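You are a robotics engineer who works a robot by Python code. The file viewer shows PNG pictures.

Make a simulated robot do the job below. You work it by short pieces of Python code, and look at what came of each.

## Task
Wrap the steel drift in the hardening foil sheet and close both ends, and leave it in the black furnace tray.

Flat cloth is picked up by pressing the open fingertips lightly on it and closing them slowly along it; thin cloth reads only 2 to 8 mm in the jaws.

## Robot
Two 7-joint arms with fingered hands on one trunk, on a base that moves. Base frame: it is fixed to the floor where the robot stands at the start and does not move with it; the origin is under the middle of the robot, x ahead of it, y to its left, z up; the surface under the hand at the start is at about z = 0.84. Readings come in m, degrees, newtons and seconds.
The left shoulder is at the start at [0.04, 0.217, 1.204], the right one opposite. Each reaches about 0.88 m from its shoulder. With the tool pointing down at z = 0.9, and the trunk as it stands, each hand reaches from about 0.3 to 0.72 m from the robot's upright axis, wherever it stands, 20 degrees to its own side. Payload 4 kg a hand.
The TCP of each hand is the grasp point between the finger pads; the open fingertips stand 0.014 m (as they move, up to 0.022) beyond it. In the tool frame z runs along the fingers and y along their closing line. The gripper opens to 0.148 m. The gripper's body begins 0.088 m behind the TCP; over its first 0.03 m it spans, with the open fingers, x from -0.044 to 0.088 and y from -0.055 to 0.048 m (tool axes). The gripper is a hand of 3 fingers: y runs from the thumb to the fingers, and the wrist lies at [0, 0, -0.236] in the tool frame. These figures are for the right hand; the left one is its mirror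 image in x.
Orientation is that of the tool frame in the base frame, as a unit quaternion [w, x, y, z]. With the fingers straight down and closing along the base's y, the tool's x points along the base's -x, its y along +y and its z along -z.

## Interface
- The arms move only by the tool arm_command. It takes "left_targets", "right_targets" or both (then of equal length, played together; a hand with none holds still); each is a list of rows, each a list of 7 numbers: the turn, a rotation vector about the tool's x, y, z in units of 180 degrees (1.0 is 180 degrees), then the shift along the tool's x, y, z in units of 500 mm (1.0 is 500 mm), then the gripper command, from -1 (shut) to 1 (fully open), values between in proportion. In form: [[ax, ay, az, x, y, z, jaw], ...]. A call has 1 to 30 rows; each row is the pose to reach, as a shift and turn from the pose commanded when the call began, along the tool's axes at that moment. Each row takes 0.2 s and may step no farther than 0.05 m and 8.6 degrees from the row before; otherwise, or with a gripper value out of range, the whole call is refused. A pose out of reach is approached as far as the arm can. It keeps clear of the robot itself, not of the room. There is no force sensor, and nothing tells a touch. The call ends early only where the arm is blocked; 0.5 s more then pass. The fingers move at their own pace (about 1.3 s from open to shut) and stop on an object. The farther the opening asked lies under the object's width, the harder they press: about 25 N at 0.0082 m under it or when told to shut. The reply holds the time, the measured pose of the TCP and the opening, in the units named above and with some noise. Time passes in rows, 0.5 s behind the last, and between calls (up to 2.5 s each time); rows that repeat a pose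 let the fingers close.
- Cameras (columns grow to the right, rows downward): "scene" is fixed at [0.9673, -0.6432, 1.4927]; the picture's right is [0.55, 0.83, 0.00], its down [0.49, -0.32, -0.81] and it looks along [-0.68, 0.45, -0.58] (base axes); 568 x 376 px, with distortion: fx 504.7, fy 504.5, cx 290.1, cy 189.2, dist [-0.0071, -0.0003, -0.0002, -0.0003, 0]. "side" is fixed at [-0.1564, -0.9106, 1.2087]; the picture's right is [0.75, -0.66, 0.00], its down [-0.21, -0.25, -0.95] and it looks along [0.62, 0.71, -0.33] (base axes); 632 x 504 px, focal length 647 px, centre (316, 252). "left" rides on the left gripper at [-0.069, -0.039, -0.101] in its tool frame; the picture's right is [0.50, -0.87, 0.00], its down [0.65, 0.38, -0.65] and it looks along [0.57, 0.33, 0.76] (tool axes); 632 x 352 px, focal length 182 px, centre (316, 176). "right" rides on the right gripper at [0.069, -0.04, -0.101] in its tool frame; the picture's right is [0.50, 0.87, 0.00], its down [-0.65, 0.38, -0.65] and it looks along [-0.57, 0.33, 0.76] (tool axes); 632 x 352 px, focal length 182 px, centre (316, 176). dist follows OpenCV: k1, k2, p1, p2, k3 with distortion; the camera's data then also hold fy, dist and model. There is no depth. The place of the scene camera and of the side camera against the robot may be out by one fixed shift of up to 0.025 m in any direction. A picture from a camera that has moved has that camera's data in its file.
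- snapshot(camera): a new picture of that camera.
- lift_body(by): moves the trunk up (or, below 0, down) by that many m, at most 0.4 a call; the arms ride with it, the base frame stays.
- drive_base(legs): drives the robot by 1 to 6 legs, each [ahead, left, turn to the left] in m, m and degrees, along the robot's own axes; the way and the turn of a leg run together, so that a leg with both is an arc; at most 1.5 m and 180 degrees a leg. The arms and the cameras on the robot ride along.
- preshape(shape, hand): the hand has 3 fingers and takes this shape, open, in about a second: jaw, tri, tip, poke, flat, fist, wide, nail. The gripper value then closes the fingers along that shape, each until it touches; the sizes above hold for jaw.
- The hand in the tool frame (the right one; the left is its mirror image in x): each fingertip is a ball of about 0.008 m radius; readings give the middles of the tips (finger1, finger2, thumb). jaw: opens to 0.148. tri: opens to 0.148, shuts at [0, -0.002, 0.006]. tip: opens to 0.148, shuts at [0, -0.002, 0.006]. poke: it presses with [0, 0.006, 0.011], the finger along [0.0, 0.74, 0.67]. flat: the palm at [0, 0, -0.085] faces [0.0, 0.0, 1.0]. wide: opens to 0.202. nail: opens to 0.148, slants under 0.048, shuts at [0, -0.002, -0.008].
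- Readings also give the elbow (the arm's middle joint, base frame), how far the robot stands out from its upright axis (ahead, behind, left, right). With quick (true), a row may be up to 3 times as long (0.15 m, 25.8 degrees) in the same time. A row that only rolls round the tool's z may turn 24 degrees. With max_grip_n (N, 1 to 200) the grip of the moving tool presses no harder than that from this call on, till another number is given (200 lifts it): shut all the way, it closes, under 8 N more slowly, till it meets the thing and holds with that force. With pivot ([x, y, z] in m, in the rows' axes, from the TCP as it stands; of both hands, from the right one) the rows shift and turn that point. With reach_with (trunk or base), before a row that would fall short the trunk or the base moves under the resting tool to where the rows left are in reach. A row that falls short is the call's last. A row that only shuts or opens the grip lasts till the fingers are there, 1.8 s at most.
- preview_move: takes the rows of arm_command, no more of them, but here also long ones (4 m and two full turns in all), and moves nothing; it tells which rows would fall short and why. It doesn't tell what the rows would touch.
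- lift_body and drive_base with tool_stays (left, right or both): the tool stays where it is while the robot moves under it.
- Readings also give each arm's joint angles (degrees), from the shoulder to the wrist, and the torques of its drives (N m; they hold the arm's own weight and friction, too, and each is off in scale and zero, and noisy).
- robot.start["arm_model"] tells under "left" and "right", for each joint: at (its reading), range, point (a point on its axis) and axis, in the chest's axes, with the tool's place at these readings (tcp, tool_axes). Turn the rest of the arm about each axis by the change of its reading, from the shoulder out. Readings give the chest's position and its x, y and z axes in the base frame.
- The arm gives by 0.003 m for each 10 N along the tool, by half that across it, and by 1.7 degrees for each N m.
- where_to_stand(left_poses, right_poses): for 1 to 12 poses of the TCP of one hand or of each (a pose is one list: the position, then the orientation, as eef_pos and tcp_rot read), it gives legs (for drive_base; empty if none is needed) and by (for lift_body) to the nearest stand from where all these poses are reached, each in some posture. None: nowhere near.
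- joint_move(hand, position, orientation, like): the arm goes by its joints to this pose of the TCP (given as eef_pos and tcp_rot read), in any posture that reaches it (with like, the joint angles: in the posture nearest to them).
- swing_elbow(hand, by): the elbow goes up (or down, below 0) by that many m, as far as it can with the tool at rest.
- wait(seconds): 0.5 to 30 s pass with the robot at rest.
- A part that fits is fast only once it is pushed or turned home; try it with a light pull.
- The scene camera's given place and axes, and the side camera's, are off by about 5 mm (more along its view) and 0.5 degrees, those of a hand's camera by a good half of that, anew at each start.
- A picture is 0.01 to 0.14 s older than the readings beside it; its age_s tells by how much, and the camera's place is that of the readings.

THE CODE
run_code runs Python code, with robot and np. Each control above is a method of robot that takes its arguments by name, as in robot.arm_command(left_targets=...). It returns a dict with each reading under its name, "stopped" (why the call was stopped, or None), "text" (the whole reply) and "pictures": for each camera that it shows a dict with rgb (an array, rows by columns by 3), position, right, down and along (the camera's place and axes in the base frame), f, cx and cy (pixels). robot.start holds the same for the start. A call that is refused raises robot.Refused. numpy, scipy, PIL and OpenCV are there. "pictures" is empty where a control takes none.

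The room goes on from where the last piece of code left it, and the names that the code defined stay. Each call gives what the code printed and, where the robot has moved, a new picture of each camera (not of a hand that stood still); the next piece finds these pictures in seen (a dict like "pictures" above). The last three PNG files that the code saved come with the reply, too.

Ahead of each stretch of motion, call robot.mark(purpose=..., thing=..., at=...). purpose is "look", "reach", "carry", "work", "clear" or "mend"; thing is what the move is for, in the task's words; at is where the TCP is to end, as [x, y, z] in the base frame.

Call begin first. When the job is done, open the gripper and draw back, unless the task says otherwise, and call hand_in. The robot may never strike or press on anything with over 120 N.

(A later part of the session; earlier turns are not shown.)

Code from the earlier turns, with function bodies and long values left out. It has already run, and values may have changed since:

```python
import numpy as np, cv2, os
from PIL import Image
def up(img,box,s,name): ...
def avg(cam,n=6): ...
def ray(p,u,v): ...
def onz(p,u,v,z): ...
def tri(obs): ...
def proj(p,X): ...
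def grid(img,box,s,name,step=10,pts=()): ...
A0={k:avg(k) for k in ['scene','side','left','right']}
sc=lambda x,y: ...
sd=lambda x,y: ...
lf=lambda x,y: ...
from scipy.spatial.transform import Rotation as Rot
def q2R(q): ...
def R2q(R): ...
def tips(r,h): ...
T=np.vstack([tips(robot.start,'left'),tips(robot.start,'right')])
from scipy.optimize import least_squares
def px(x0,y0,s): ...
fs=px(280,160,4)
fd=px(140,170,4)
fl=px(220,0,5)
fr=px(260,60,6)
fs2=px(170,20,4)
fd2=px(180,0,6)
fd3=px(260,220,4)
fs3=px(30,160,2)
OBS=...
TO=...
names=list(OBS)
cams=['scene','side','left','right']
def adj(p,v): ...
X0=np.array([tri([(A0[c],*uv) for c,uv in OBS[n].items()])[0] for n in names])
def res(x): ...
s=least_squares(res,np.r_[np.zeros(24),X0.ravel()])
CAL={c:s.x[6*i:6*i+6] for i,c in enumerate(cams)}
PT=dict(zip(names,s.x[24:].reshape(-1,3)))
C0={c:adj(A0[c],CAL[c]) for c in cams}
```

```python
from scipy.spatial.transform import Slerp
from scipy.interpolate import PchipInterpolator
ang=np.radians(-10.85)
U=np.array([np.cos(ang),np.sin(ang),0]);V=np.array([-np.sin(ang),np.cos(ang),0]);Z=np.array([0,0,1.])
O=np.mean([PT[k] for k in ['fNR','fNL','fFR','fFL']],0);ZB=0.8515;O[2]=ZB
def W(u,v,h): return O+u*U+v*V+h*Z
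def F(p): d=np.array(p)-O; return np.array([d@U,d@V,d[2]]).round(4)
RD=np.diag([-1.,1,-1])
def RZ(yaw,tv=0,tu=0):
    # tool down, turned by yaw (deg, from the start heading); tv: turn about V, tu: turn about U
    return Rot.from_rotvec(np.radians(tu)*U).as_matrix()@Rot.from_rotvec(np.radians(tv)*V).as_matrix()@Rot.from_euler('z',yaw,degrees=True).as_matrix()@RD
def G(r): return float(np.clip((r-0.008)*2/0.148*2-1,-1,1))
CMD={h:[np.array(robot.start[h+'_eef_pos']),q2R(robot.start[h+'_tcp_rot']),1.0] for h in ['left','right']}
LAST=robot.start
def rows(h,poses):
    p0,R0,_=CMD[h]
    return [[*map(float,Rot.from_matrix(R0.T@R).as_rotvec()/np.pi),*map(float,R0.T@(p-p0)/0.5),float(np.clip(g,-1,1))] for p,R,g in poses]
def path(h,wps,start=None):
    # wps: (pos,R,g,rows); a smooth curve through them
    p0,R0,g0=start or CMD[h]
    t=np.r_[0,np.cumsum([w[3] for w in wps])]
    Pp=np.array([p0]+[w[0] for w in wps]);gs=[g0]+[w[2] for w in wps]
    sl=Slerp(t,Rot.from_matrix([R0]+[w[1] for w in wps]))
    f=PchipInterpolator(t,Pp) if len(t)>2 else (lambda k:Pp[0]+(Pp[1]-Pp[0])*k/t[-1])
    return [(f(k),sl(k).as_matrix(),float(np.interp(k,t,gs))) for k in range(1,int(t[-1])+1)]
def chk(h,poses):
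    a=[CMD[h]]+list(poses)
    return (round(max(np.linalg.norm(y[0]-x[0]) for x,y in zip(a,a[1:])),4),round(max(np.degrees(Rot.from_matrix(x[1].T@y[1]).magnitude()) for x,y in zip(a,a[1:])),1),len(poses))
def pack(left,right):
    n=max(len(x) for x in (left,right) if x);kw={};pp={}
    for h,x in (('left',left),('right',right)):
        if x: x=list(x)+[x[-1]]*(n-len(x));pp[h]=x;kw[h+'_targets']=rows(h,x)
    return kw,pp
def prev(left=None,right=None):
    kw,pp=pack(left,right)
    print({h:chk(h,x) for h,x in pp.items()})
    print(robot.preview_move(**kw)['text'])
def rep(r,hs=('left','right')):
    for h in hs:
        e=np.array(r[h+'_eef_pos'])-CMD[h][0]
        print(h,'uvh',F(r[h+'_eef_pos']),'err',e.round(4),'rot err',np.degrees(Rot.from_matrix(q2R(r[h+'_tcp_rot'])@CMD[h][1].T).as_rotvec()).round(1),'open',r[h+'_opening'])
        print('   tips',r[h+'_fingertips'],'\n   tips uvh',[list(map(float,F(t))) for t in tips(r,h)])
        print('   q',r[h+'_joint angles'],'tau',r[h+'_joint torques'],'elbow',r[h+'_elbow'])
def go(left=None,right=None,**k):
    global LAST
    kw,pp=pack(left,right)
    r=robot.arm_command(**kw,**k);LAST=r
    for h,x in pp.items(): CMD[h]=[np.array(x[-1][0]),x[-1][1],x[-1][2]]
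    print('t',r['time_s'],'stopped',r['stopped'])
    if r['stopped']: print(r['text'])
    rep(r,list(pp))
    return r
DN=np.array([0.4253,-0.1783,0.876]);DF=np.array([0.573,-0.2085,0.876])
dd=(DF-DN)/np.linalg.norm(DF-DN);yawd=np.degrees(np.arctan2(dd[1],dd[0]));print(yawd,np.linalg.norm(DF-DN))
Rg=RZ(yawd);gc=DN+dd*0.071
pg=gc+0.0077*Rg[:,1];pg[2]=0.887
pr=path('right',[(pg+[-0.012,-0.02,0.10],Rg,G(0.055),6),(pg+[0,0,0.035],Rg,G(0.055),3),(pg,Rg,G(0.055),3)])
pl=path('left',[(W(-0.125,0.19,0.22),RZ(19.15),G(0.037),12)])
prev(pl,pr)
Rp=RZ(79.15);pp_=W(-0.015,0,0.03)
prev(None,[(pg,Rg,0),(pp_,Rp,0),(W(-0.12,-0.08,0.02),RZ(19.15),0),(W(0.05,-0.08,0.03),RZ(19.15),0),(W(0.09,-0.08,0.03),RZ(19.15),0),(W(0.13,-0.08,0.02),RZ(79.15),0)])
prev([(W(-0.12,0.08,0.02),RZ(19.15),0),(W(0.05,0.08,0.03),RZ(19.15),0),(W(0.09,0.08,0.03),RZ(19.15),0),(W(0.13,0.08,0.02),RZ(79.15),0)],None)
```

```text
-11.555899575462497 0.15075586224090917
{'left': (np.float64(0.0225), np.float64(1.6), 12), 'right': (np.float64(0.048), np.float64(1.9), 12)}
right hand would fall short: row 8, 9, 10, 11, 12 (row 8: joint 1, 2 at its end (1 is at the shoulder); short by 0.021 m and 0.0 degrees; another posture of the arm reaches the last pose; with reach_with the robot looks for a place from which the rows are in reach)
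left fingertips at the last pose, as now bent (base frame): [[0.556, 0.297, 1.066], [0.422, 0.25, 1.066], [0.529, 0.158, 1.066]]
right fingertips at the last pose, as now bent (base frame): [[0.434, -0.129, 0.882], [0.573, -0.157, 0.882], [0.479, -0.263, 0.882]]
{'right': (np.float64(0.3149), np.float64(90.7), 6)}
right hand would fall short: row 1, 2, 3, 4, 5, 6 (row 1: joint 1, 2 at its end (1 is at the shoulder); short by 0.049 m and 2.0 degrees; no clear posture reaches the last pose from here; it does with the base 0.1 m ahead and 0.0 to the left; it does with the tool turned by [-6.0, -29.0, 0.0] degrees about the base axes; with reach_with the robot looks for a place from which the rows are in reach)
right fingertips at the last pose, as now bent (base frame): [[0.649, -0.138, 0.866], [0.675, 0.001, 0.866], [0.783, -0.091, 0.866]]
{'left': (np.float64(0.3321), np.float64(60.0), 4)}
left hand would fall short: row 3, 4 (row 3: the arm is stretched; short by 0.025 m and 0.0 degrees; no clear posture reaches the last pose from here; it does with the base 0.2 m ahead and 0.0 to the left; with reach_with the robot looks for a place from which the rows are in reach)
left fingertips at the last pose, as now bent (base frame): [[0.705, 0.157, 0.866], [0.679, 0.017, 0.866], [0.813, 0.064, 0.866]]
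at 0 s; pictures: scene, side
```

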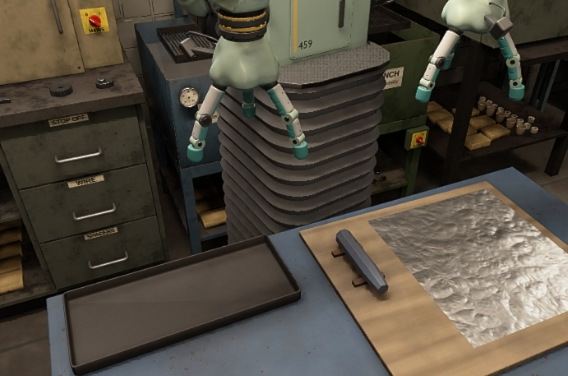

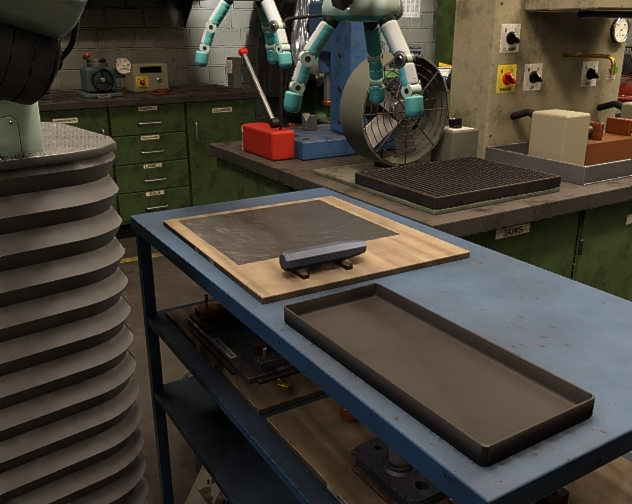

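```python
AM=robot.start['arm_model']
def fk(h,q,full=False):
    m=AM[h];R=np.eye(3);t=np.zeros(3);pts=[]
    for a,p,q0,qi in zip(m['axis'],m['point'],m['at'],q):
        a=np.array(a)/np.linalg.norm(a);p=np.array(p);pts.append(R@p+t)
        Ri=Rot.from_rotvec(a*np.radians(qi-q0)).as_matrix();t=R@(p-Ri@p)+t;R=R@Ri
    out=(R@np.array(m['tcp'])+t,R@np.array(m['tool_axes']).T)
    return (*out,np.array(pts)) if full else out
def ik(h,p,R,q0,chest,w=0.002):
    lo,hi=np.array(AM[h]['range']).T
    def f(q):
        a,b=fk(h,q);return np.r_[(a+chest-p)*100,Rot.from_matrix(b@R.T).as_rotvec()*20,w*(q-q0)]
    s=least_squares(f,np.clip(q0,lo+2.1,hi-2.1),bounds=(lo+2,hi-2),max_nfev=60)
    return s.x,np.linalg.norm(s.fun[:3])/100
seq=[('hover',pg+[0,0,0.1],Rg),('pick',pg,Rg),('place',W(-0.015,0,0.03),RZ(79.15)),('near',W(-0.12,-0.08,0.02),RZ(19.15)),('mid',W(-0.02,-0.08,0.12),RZ(19.15)),('over',W(0.04,-0.08,0.03),RZ(19.15)),('tray',np.array([0.386,-0.483,0.88]),RZ(81))]
for dz in [0,-0.1,-0.2]:
  for nm,q0 in [('start',np.array(AM['right']['at'])),('alt',np.array([90,50,-90,90,0,90,0.]))]:
    ch=np.array([0.009,-0.002,1.2+dz]);q=q0
    print(dz,nm)
    for n,p,R in seq:
        q,e=ik('right',p,R,q,ch);print('  ',n,q.round(0),round(e,3),(fk('right',q,True)[2][3]+ch).round(2))
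print(robot.where_to_stand(right_poses=[[*map(float,p),*map(float,R2q(R))] for n,p,R in seq]))
```

```text
0 start
   hover [-64. 145.  55. 105. -95.  77. 140.] 0.006 [ 0.33 -0.41  1.32]
   pick [-64. 145.  38. 111. -94.  49. 152.] 0.035 [ 0.33 -0.41  1.32]
   place [-64. 145.  47. 114. -95.  34.  76.] 0.171 [ 0.33 -0.41  1.32]
   near [ -64.  145.   44.  124. -102.   39.  144.] 0.109 [ 0.33 -0.41  1.32]
   mid [-64. 145.  56. 109. -92.  54. 123.] 0.083 [ 0.33 -0.41  1.33]
   over [-64. 145.  43. 107. -90.  36. 124.] 0.136 [ 0.33 -0.41  1.32]
   tray [-45. 119.   5. 106. -90.  52.  19.] 0.0 [ 0.19 -0.53  1.31]
0 alt
   hover [ 117.   32. -128.  103.  -91.   76.  139.] 0.0 [ 0.34 -0.39  1.33]
   pick [ 106.   30. -130.  101.  -99.   66.  147.] 0.0 [ 0.36 -0.38  1.27]
   place [  95.   -3. -122.   59.  -89.   78.   44.] 0.0 [ 0.41 -0.17  1.22]
   near [  94.   15. -114.  100. -112.   79.  133.] 0.0 [ 0.4  -0.28  1.22]
   mid [ 102.   13. -111.   78. -101.   90.  105.] 0.0 [ 0.4  -0.27  1.27]
   over [  91.    7. -113.   56. -101.   86.   92.] 0.0 [ 0.41 -0.23  1.2 ]
   tray [ 103.   79. -123.  106. -117.   84.   11.] 0.0 [ 0.14 -0.57  1.21]
-0.1 start
   hover [-61. 145.  68.  99. -97.  99. 128.] 0.0 [ 0.32 -0.4   1.25]
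   pick [-64. 145.  55. 105. -95.  77. 140.] 0.006 [ 0.33 -0.41  1.22]
   place [-64. 145.  58. 111. -91.  47.  69.] 0.128 [ 0.33 -0.41  1.23]
   near [-64. 145.  59. 121. -96.  57. 135.] 0.068 [ 0.33 -0.4   1.23]
   mid [-64. 145.  70. 104. -93.  73. 114.] 0.063 [ 0.33 -0.4   1.23]
   over [-64. 145.  55. 102. -89.  52. 116.] 0.095 [ 0.33 -0.41  1.22]
   tray [-26. 117.   4. 108. -91.  72.   9.] 0.0 [ 0.14 -0.54  1.24]
-0.1 alt
   hover [ 133.   27. -137.   99.  -74.   78.  127.] 0.0 [ 0.3  -0.36  1.32]
   pick [ 123.   27. -139.  103.  -81.   65.  138.] 0.0 [ 0.34 -0.36  1.27]
   place [ 108.   -4. -126.   61.  -77.   82.   39.] 0.0 [ 0.39 -0.17  1.2 ]
   near [ 118.    9. -128.  103.  -82.   64.  129.] 0.0 [ 0.37 -0.25  1.26]
   mid [ 121.    8. -126.   75.  -75.   86.   96.] 0.0 [ 0.37 -0.24  1.27]
   over [ 108.    4. -129.   58.  -77.   83.   88.] 0.0 [ 0.4  -0.22  1.19]
   tray [ 139.   78. -145.  108. -113.   97.    4.] 0.0 [ 0.12 -0.57  1.16]
-0.2 start
   hover [ -64.  145.   89.   90. -115.  130.  113.] 0.003 [ 0.33 -0.4   1.14]
   pick [ -64.  144.   73.   99. -102.  104.  128.] 0.0 [ 0.33 -0.41  1.13]
   place [-64. 145.  71. 106. -90.  62.  62.] 0.105 [ 0.33 -0.4   1.13]
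   near [-64. 145.  75. 116. -94.  78. 126.] 0.051 [ 0.33 -0.4   1.13]
   mid [-64. 145.  85.  98. -97.  91. 107.] 0.061 [ 0.33 -0.4   1.14]
   over [-64. 145.  69.  96. -91.  71. 108.] 0.076 [ 0.33 -0.4   1.13]
   tray [ -19.  111.   20.  104. -102.  103.   -3.] 0.0 [ 0.12 -0.55  1.13]
-0.2 alt
   hover [ 144.   22. -141.   89.  -65.   90.  111.] 0.0 [ 0.26 -0.33  1.27]
   pick [ 136.   24. -142.   99.  -68.   74.  125.] 0.0 [ 0.3  -0.35  1.23]
   place [ 118.   -6. -129.   56.  -69.   92.   29.] 0.0 [ 0.37 -0.16  1.16]
   near [ 138.    1. -141.  100.  -49.   60.  107.] 0.0 [ 0.3  -0.21  1.26]
   mid [ 135.   -1. -143.   65.  -53.   92.   77.] 0.0 [ 0.32 -0.19  1.24]
   over [ 120.   -2. -145.   53.  -56.   89.   75.] 0.0 [ 0.37 -0.19  1.17]
   tray [ 152.   74. -145.  104. -112.  114.   -6.] 0.0 [ 0.12 -0.56  1.09]
{'stopped': None, 'text': 'legs: [[0.075, 0.15, 0.0]]\nby: 0.0', 'legs': [[0.075, 0.15, 0.0]], 'by': 0.0, 'pictures': {}}
at 0 s; pictures: scene, side
```

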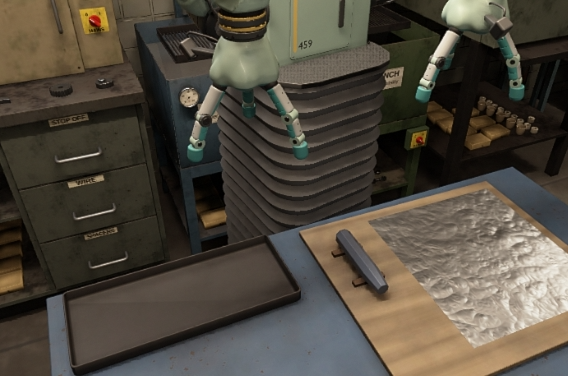

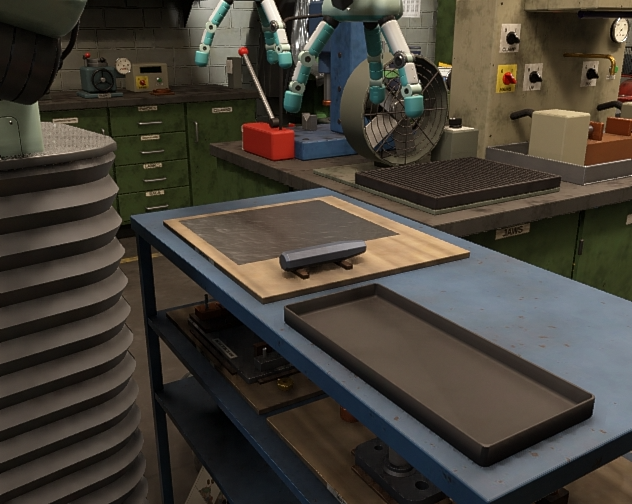

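```python
tl=W(-0.125,0.20,0.17)
robot.mark(purpose='reach',thing='hardening foil sheet',at=list(map(float,tl)))
r=go(left=path('left',[(tl,RZ(19.15),G(0.040),8)]))
hv=pg+[0,0,0.11]
robot.mark(purpose='reach',thing='steel drift',at=list(map(float,pg)))
r=robot.joint_move(hand='right',position=list(map(float,hv)),orientation=list(map(float,R2q(Rg))),like=[112,32,-122,103,-95,78,139])
print(r['text']);LAST=r
CMD['right']=[hv,Rg,1.0];rep(r)
```

```text
t 3.0 stopped None
left uvh [-0.126   0.1992  0.171 ] err [-0.0011 -0.0006  0.001 ] rot err [-0.2 -0.  -0. ] open 0.064
   tips [[-0.0354, 0.0199, 0.0061], [0.0341, 0.0199, 0.0064], [0.0001, -0.0404, 0.0062]] 
   tips uvh [[-0.1053, 0.2341, 0.1648], [-0.1655, 0.1993, 0.1645], [-0.1059, 0.1641, 0.165]]
   q [103.0, 45.0, -98.9, 99.9, -115.3, 107.4, -51.1] tau [12.38, -0.43, 9.09, 0.49, 0.03, 0.05, -0.15] elbow [0.3149, 0.4529, 1.2618]
time_s: 9.9
left_eef_pos: [0.5031, 0.2458, 1.0226]
left_tcp_rot: [0.0, -0.166, 0.986, -0.002]
left_opening: 0.064
left_shape: jaw
left_fingertips: [[-0.0354, 0.0199, 0.0061], [0.0341, 0.0199, 0.0064], [0.0001, -0.0404, 0.0062]]
left_joint angles: [102.5, 45.3, -97.9, 100.2, -116.0, 108.3, -51.3]
left_joint torques: [12.12, -0.52, 8.74, 0.13, -0.01, -0.08, -0.14]
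left_elbow: [0.3116, 0.4553, 1.2588]
right_eef_pos: [0.4962, -0.1857, 0.9976]
right_tcp_rot: [-0.002, 0.103, 0.995, 0.0]
right_opening: 0.1479
right_shape: jaw
right_fingertips: [[0.0709, 0.0408, 0.006], [-0.0708, 0.0409, 0.0057], [-0.0002, -0.0817, 0.0062]]
right_joint angles: [115.0, 34.0, -121.7, 102.7, -96.2, 82.6, 137.7]
right_joint torques: [15.68, -2.44, 6.91, -0.76, 0.03, 0.09, 0.09]
right_elbow: [0.3331, -0.4, 1.3224]
trunk travel left (down, up): [-0.375, 0.131]
robot x, y, heading: [0.0031, 0.003, 0.0]
stands out: [0.611, 0.276, 0.526, 0.477]
chest position: [0.0061, 0.0003, 1.2025]
chest axes: [[1.0, 0.0, -0.0047], [0.0, 1.0, -0.0003], [0.0047, 0.0003, 1.0]]
left uvh [-0.1281  0.2007  0.1711] err [-0.0029  0.0013  0.0011] rot err [-0.2 -0.  -0. ] open 0.064
   tips [[-0.0354, 0.0199, 0.0061], [0.0341, 0.0199, 0.0064], [0.0001, -0.0404, 0.0062]] 
   tips uvh [[-0.1074, 0.2356, 0.1649], [-0.1676, 0.2009, 0.1646], [-0.108, 0.1656, 0.1651]]
   q [102.5, 45.3, -97.9, 100.2, -116.0, 108.3, -51.3] tau [12.12, -0.52, 8.74, 0.13, -0.01, -0.08, -0.14] elbow [0.3116, 0.4553, 1.2588]
right uvh [-0.0537 -0.2244  0.1461] err [-0.0002 -0.0007  0.0006] rot err [ 0.   0.2 -0.3] open 0.1479
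   tips [[0.0709, 0.0408, 0.006], [-0.0708, 0.0409, 0.0057], [-0.0002, -0.0817, 0.0062]] 
   tips uvh [[-0.1239, -0.1824, 0.1404], [0.0178, -0.1847, 0.1401], [-0.0549, -0.3061, 0.1399]]
   q [115.0, 34.0, -121.7, 102.7, -96.2, 82.6, 137.7] tau [15.68, -2.44, 6.91, -0.76, 0.03, 0.09, 0.09] elbow [0.3331, -0.4, 1.3224]
at 10 s; pictures: scene, right, left, side
```

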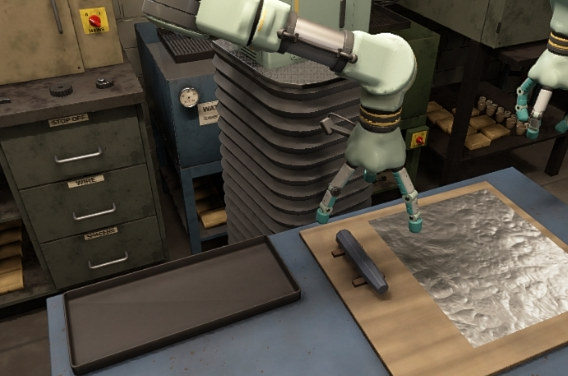

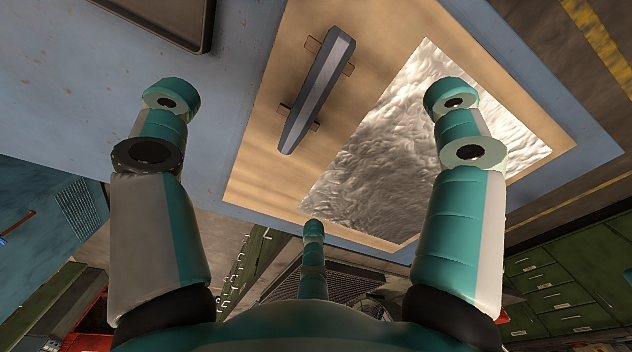

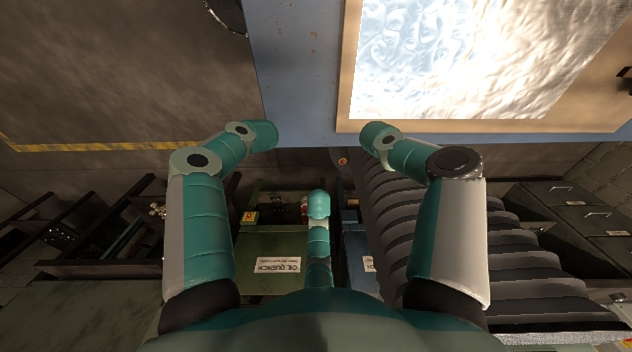

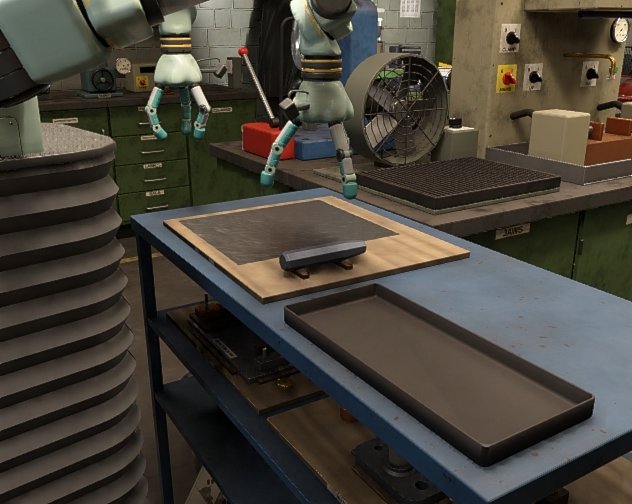

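```python
RH0={h:q2R(robot.start[h+'_tcp_rot']) for h in ['left','right']}
def cal(p,c,r=None):
    if c in('scene','side'): return adj(p,CAL[c])
    # hand camera: carry the correction with the camera
    B0=np.array([A0[c][k] for k in('right','down','along')]).T;B=np.array([p[k] for k in('right','down','along')]).T
    M=B@np.linalg.inv(B0)
    return adj(p,np.r_[M@CAL[c][:3],M@CAL[c][3:]])
def look(cs=('scene','side','left','right'),n=4): return {c:cal(avg(c,n),c) for c in cs}
C=look()
pts=[DN,DF]+[PT[k] for k in names]
oc=[]
for e in (DN+dd*0.004,DN+dd*0.105):
    for k in range(8):
        a=np.radians(22.5+45*k);oc.append(e+0.0162*(np.cos(a)*np.cross(Z,dd)+np.sin(a)*Z))
grid(C['right']['rgb'],(200,0,600,260),3,'a.png',20,[proj(C['right'],x) for x in pts])
grid(C['right']['rgb'],(250,10,390,170),7,'b.png',10,[proj(C['right'],x) for x in pts+oc])
grid(C['left']['rgb'],(300,0,632,160),4,'c.png',20,[proj(C['left'],x) for x in pts])
```

```text
at 10 s; pictures: a.png, b.png, c.png
```

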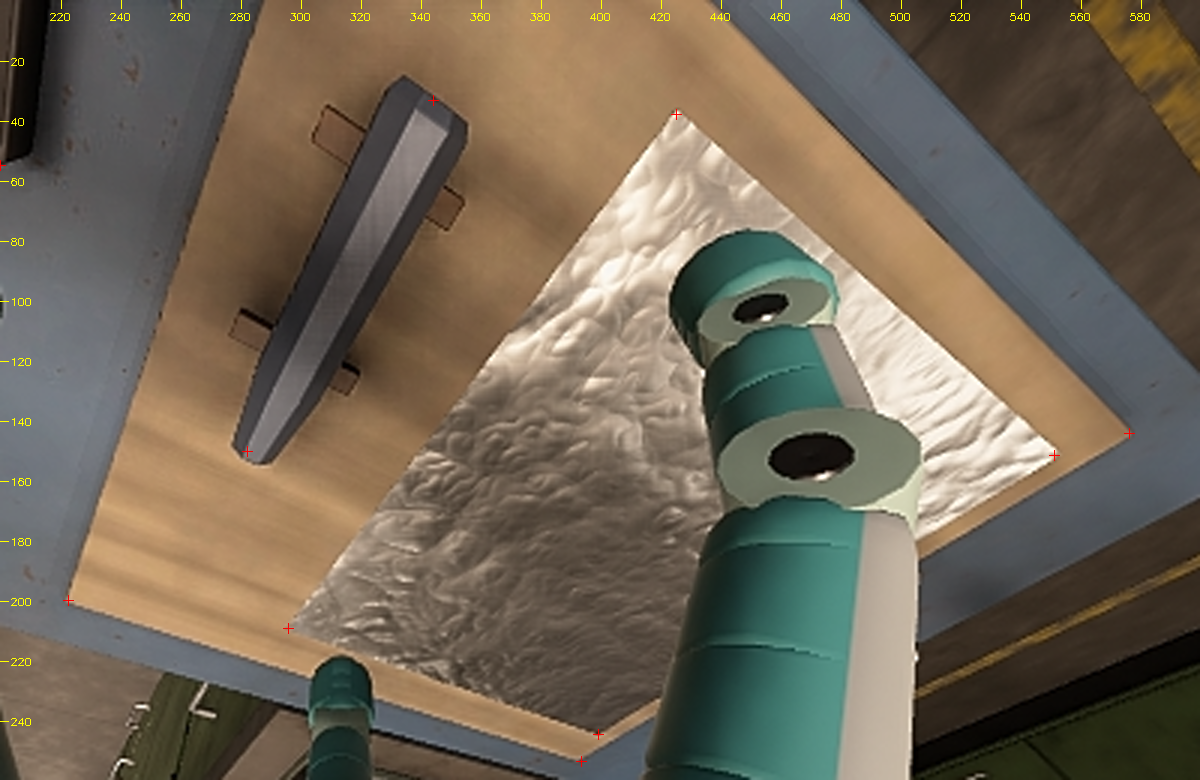

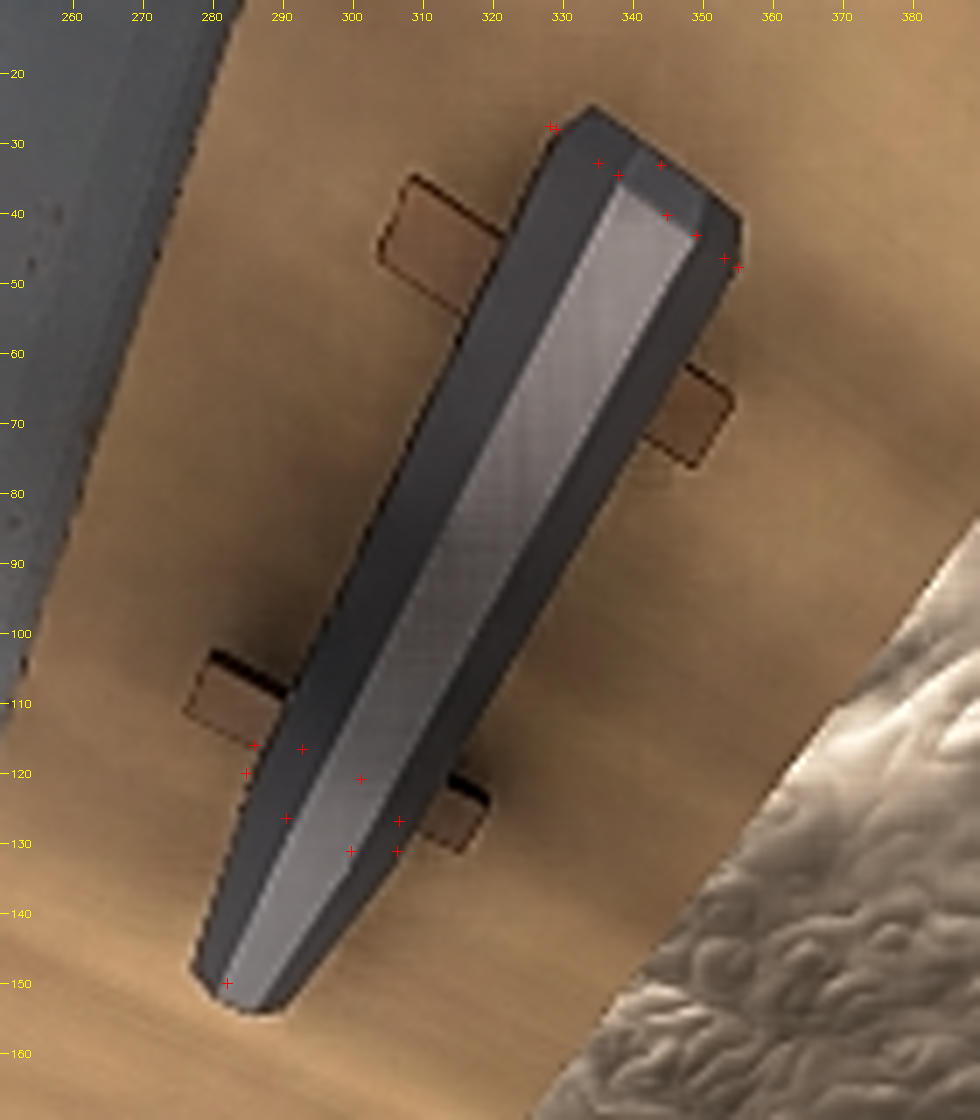

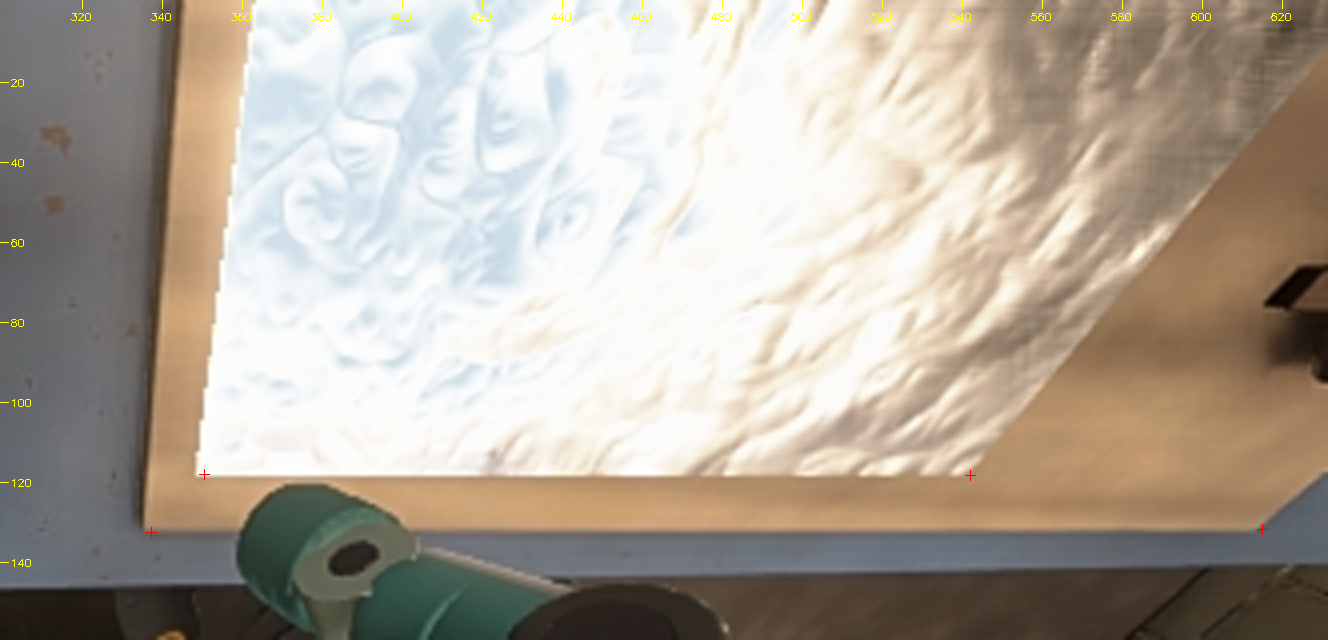

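```python
Rg=RZ(-11.0);gc=DN+dd*0.071+0.0008*V
pg=gc+0.0077*Rg[:,1];pg[2]=0.881
robot.mark(purpose='reach',thing='steel drift',at=list(map(float,pg)))
r=go(right=path('right',[(pg+[0,0,0.035],Rg,G(0.055),3),(pg,Rg,G(0.048),3),(pg,Rg,G(0.036),1),(pg,Rg,-1,1)]))
```

```text
t 13.2 stopped None
right uvh [-0.0542 -0.2221  0.0295] err [-0.0004  0.0009  0.    ] rot err [ 0.1  0.1 -0.1] open 0.0459
   tips [[0.03, 0.0169, 0.0062], [-0.0214, 0.0143, 0.0074], [-0.0004, -0.0341, 0.0055]] 
   tips uvh [[-0.0842, -0.205, 0.0234], [-0.0328, -0.2078, 0.0221], [-0.054, -0.2561, 0.0239]]
   q [101.3, 32.7, -123.5, 100.9, -105.1, 72.1, 145.3] tau [15.51, -1.65, 5.11, 0.37, 0.04, 0.48, 0.11] elbow [0.358, -0.3926, 1.2503]
at 13 s; pictures: scene, right, side
```

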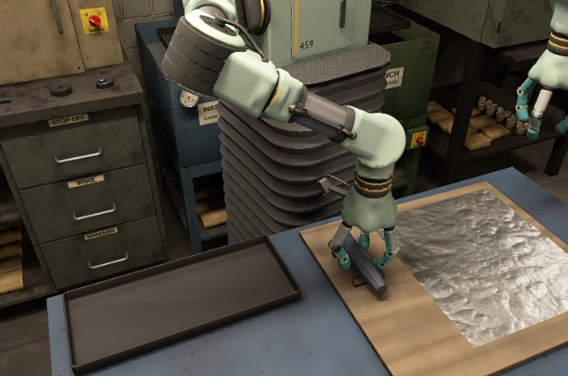

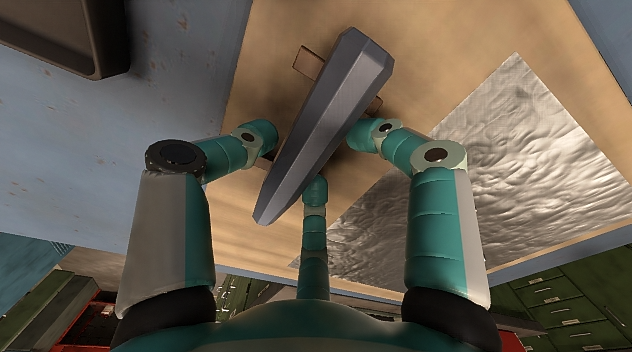

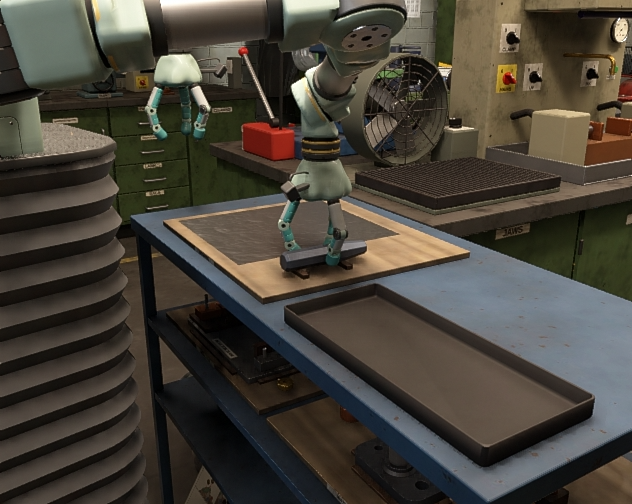

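```python
r=robot.snapshot(camera='right');print(r['text'])
C=look(('right','side','scene'))
grid(C['right']['rgb'],(200,10,440,240),5,'a.png',20,[proj(C['right'],x) for x in tips(LAST,'right')])
grid(C['side']['rgb'],(260,190,390,290),9,'b.png',10,[proj(C['side'],x) for x in tips(LAST,'right')])
grid(C['scene']['rgb'],(310,200,420,310),9,'c.png',10,[proj(C['scene'],x) for x in tips(LAST,'right')])
```

```text
taken
at 14 s; pictures: a.png, b.png, c.png
```

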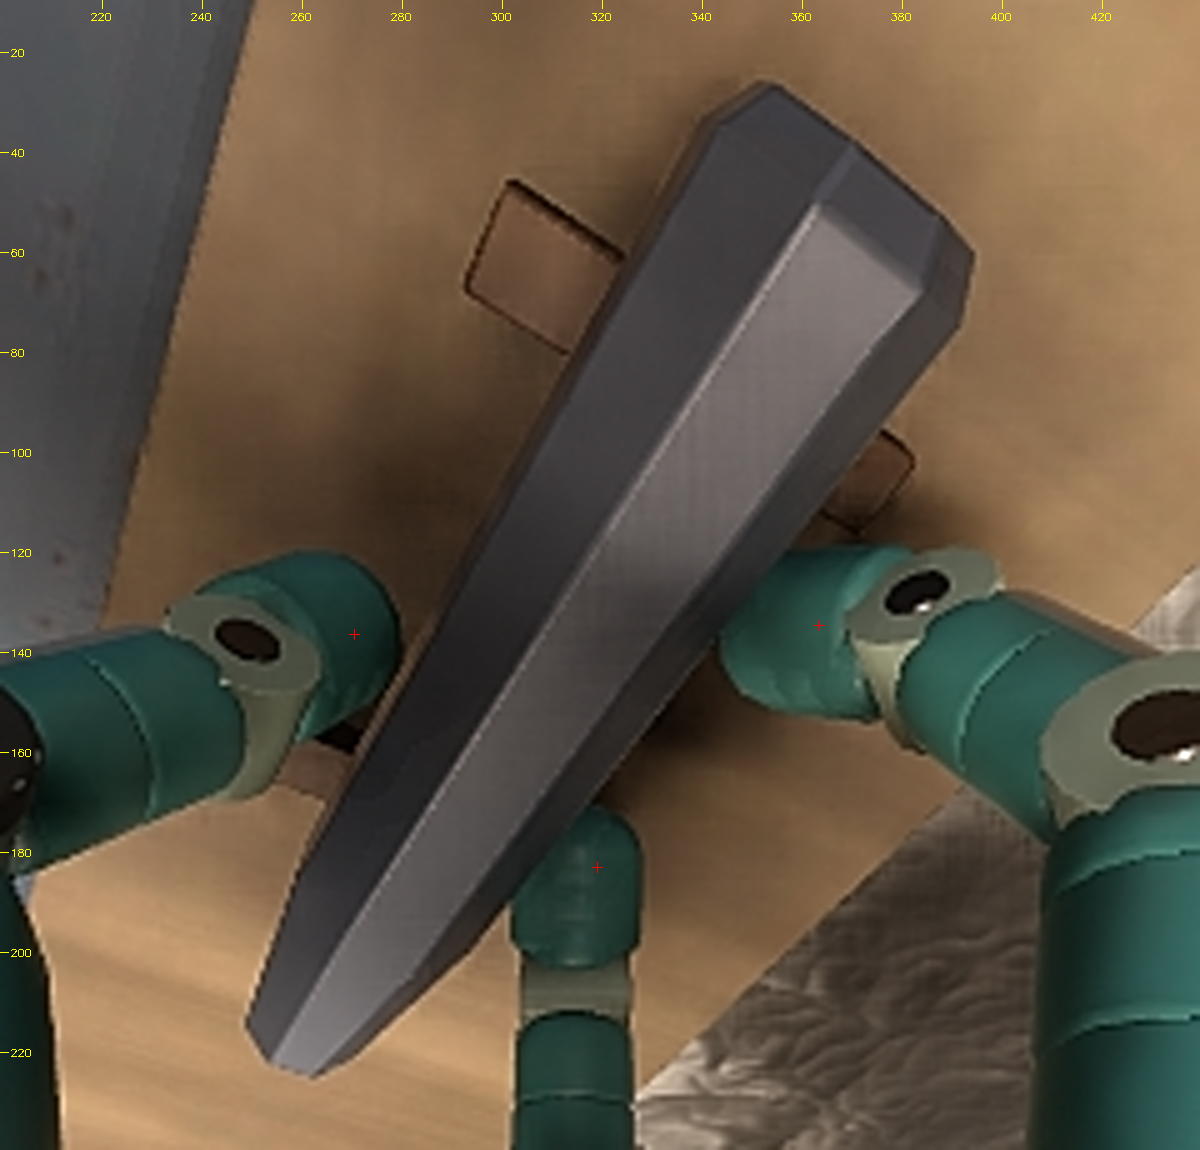

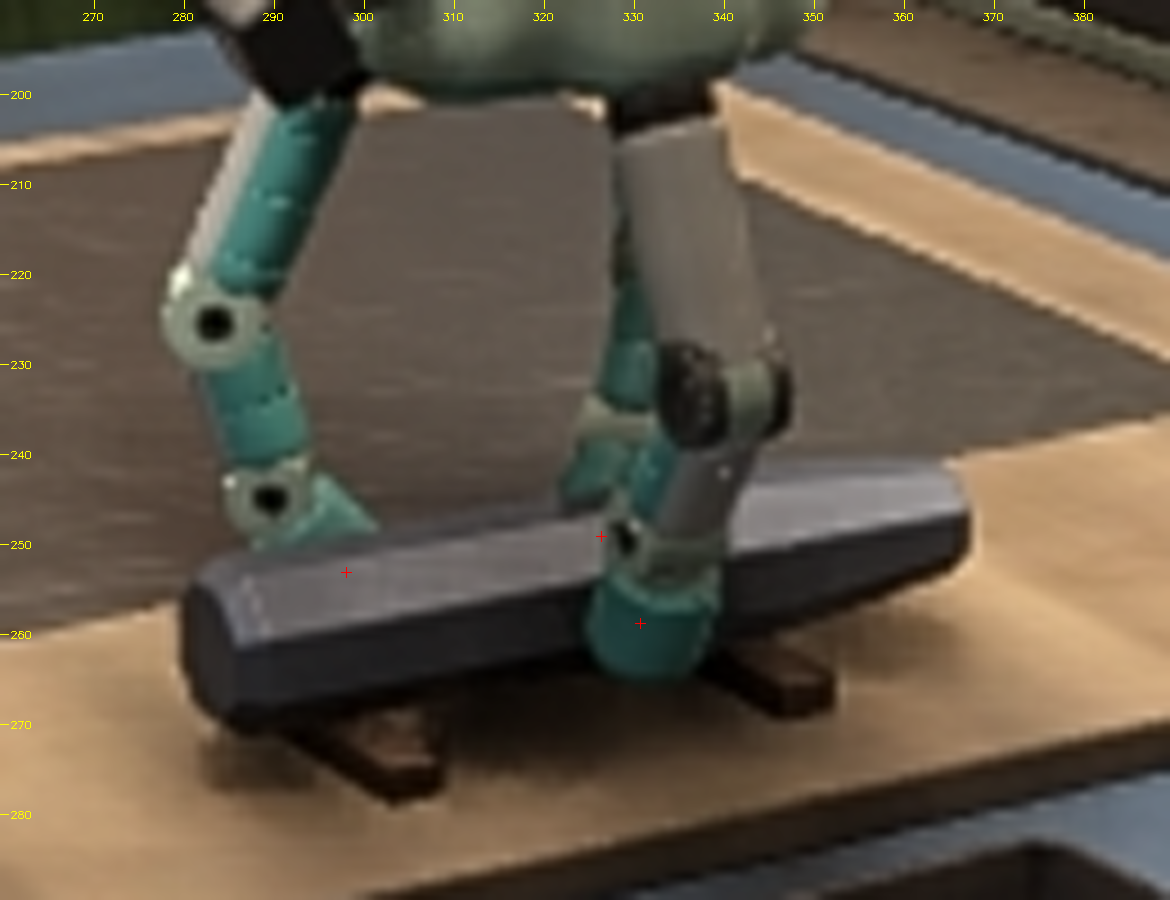

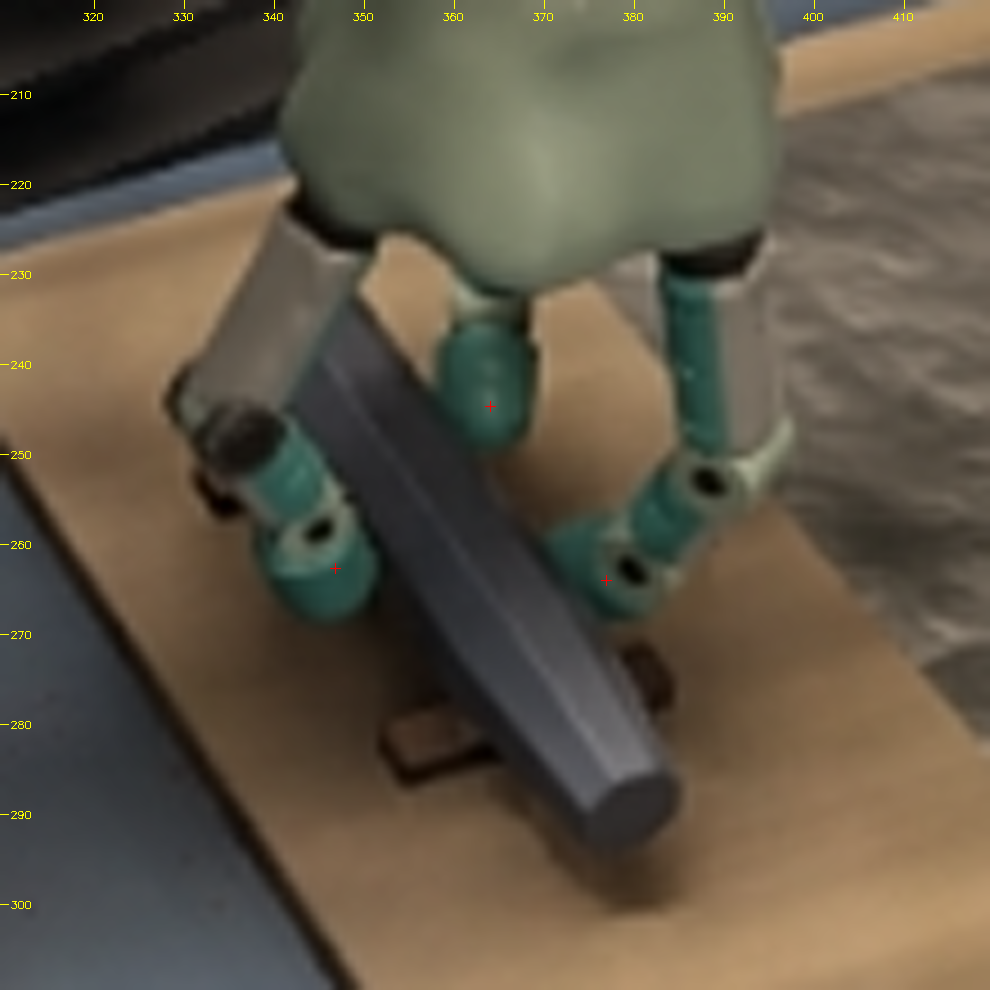

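```python
Rp=RZ(79.15)
# drift axis lies 0.0092 behind the TCP (thumb side); its middle 0.004 toward the thin end
pl_=W(-0.015,-0.002,0.0225)+0.0092*Rp[:,1]
robot.mark(purpose='carry',thing='steel drift',at=list(map(float,pl_)))
r=go(right=path('right',[(pg+[0,0,0.006],Rg,-1,1),(pg+[0,0,0.03],Rg,-1,2)]))
```

```text
t 14.8 stopped None
right uvh [-0.0527 -0.2228  0.059 ] err [ 0.001  -0.0001 -0.0005] rot err [ 0.3  0.2 -0.1] open 0.0346
   tips [[0.0103, 0.0093, 0.0011], [-0.0027, 0.0102, 0.002], [0.0011, -0.0293, 0.0049]] 
   tips uvh [[-0.0629, -0.2134, 0.058], [-0.0499, -0.2126, 0.057], [-0.0539, -0.252, 0.054]]
   q [105.1, 33.1, -123.8, 102.2, -102.4, 73.7, 143.9] tau [19.67, -1.67, 8.43, -0.79, 0.04, 0.13, 0.08] elbow [0.3551, -0.3939, 1.2735]
at 15 s; pictures: scene, right, side
```

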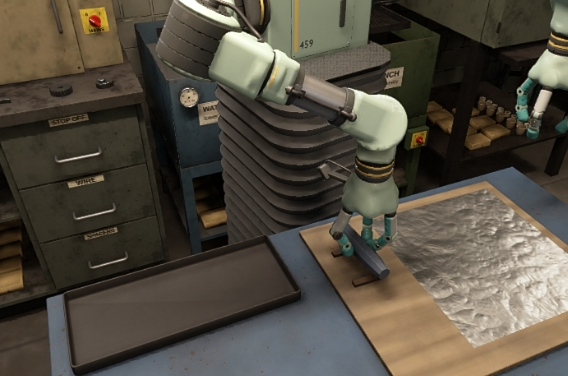

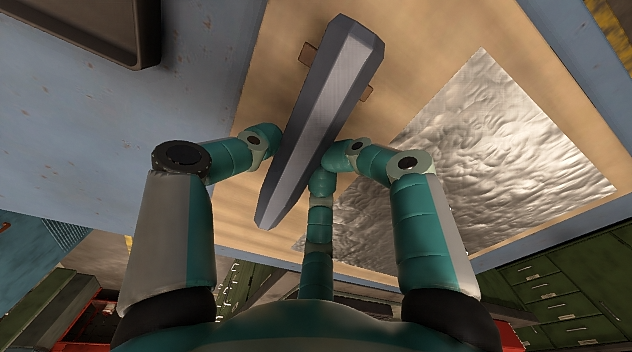

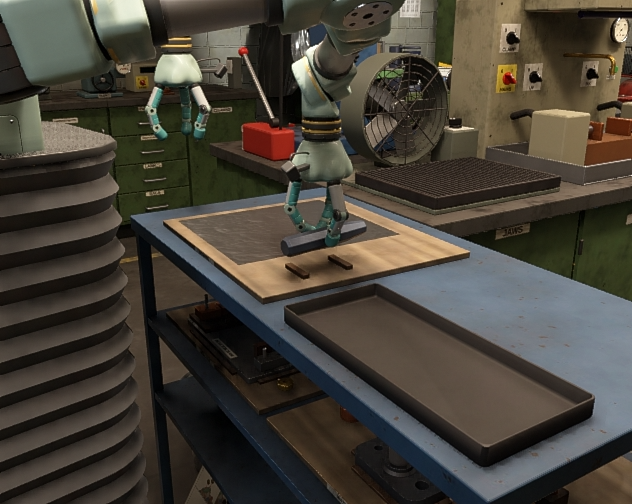

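```python
C=look(('right','side','scene'))
grid(C['right']['rgb'],(200,0,440,240),5,'a.png',20,[proj(C['right'],x) for x in tips(LAST,'right')])
grid(C['side']['rgb'],(260,190,390,290),9,'b.png',10,[proj(C['side'],x) for x in tips(LAST,'right')])
grid(C['scene']['rgb'],(310,200,420,310),9,'c.png',10,[proj(C['scene'],x) for x in tips(LAST,'right')])
```

```text
at 15 s; pictures: a.png, b.png, c.png
```

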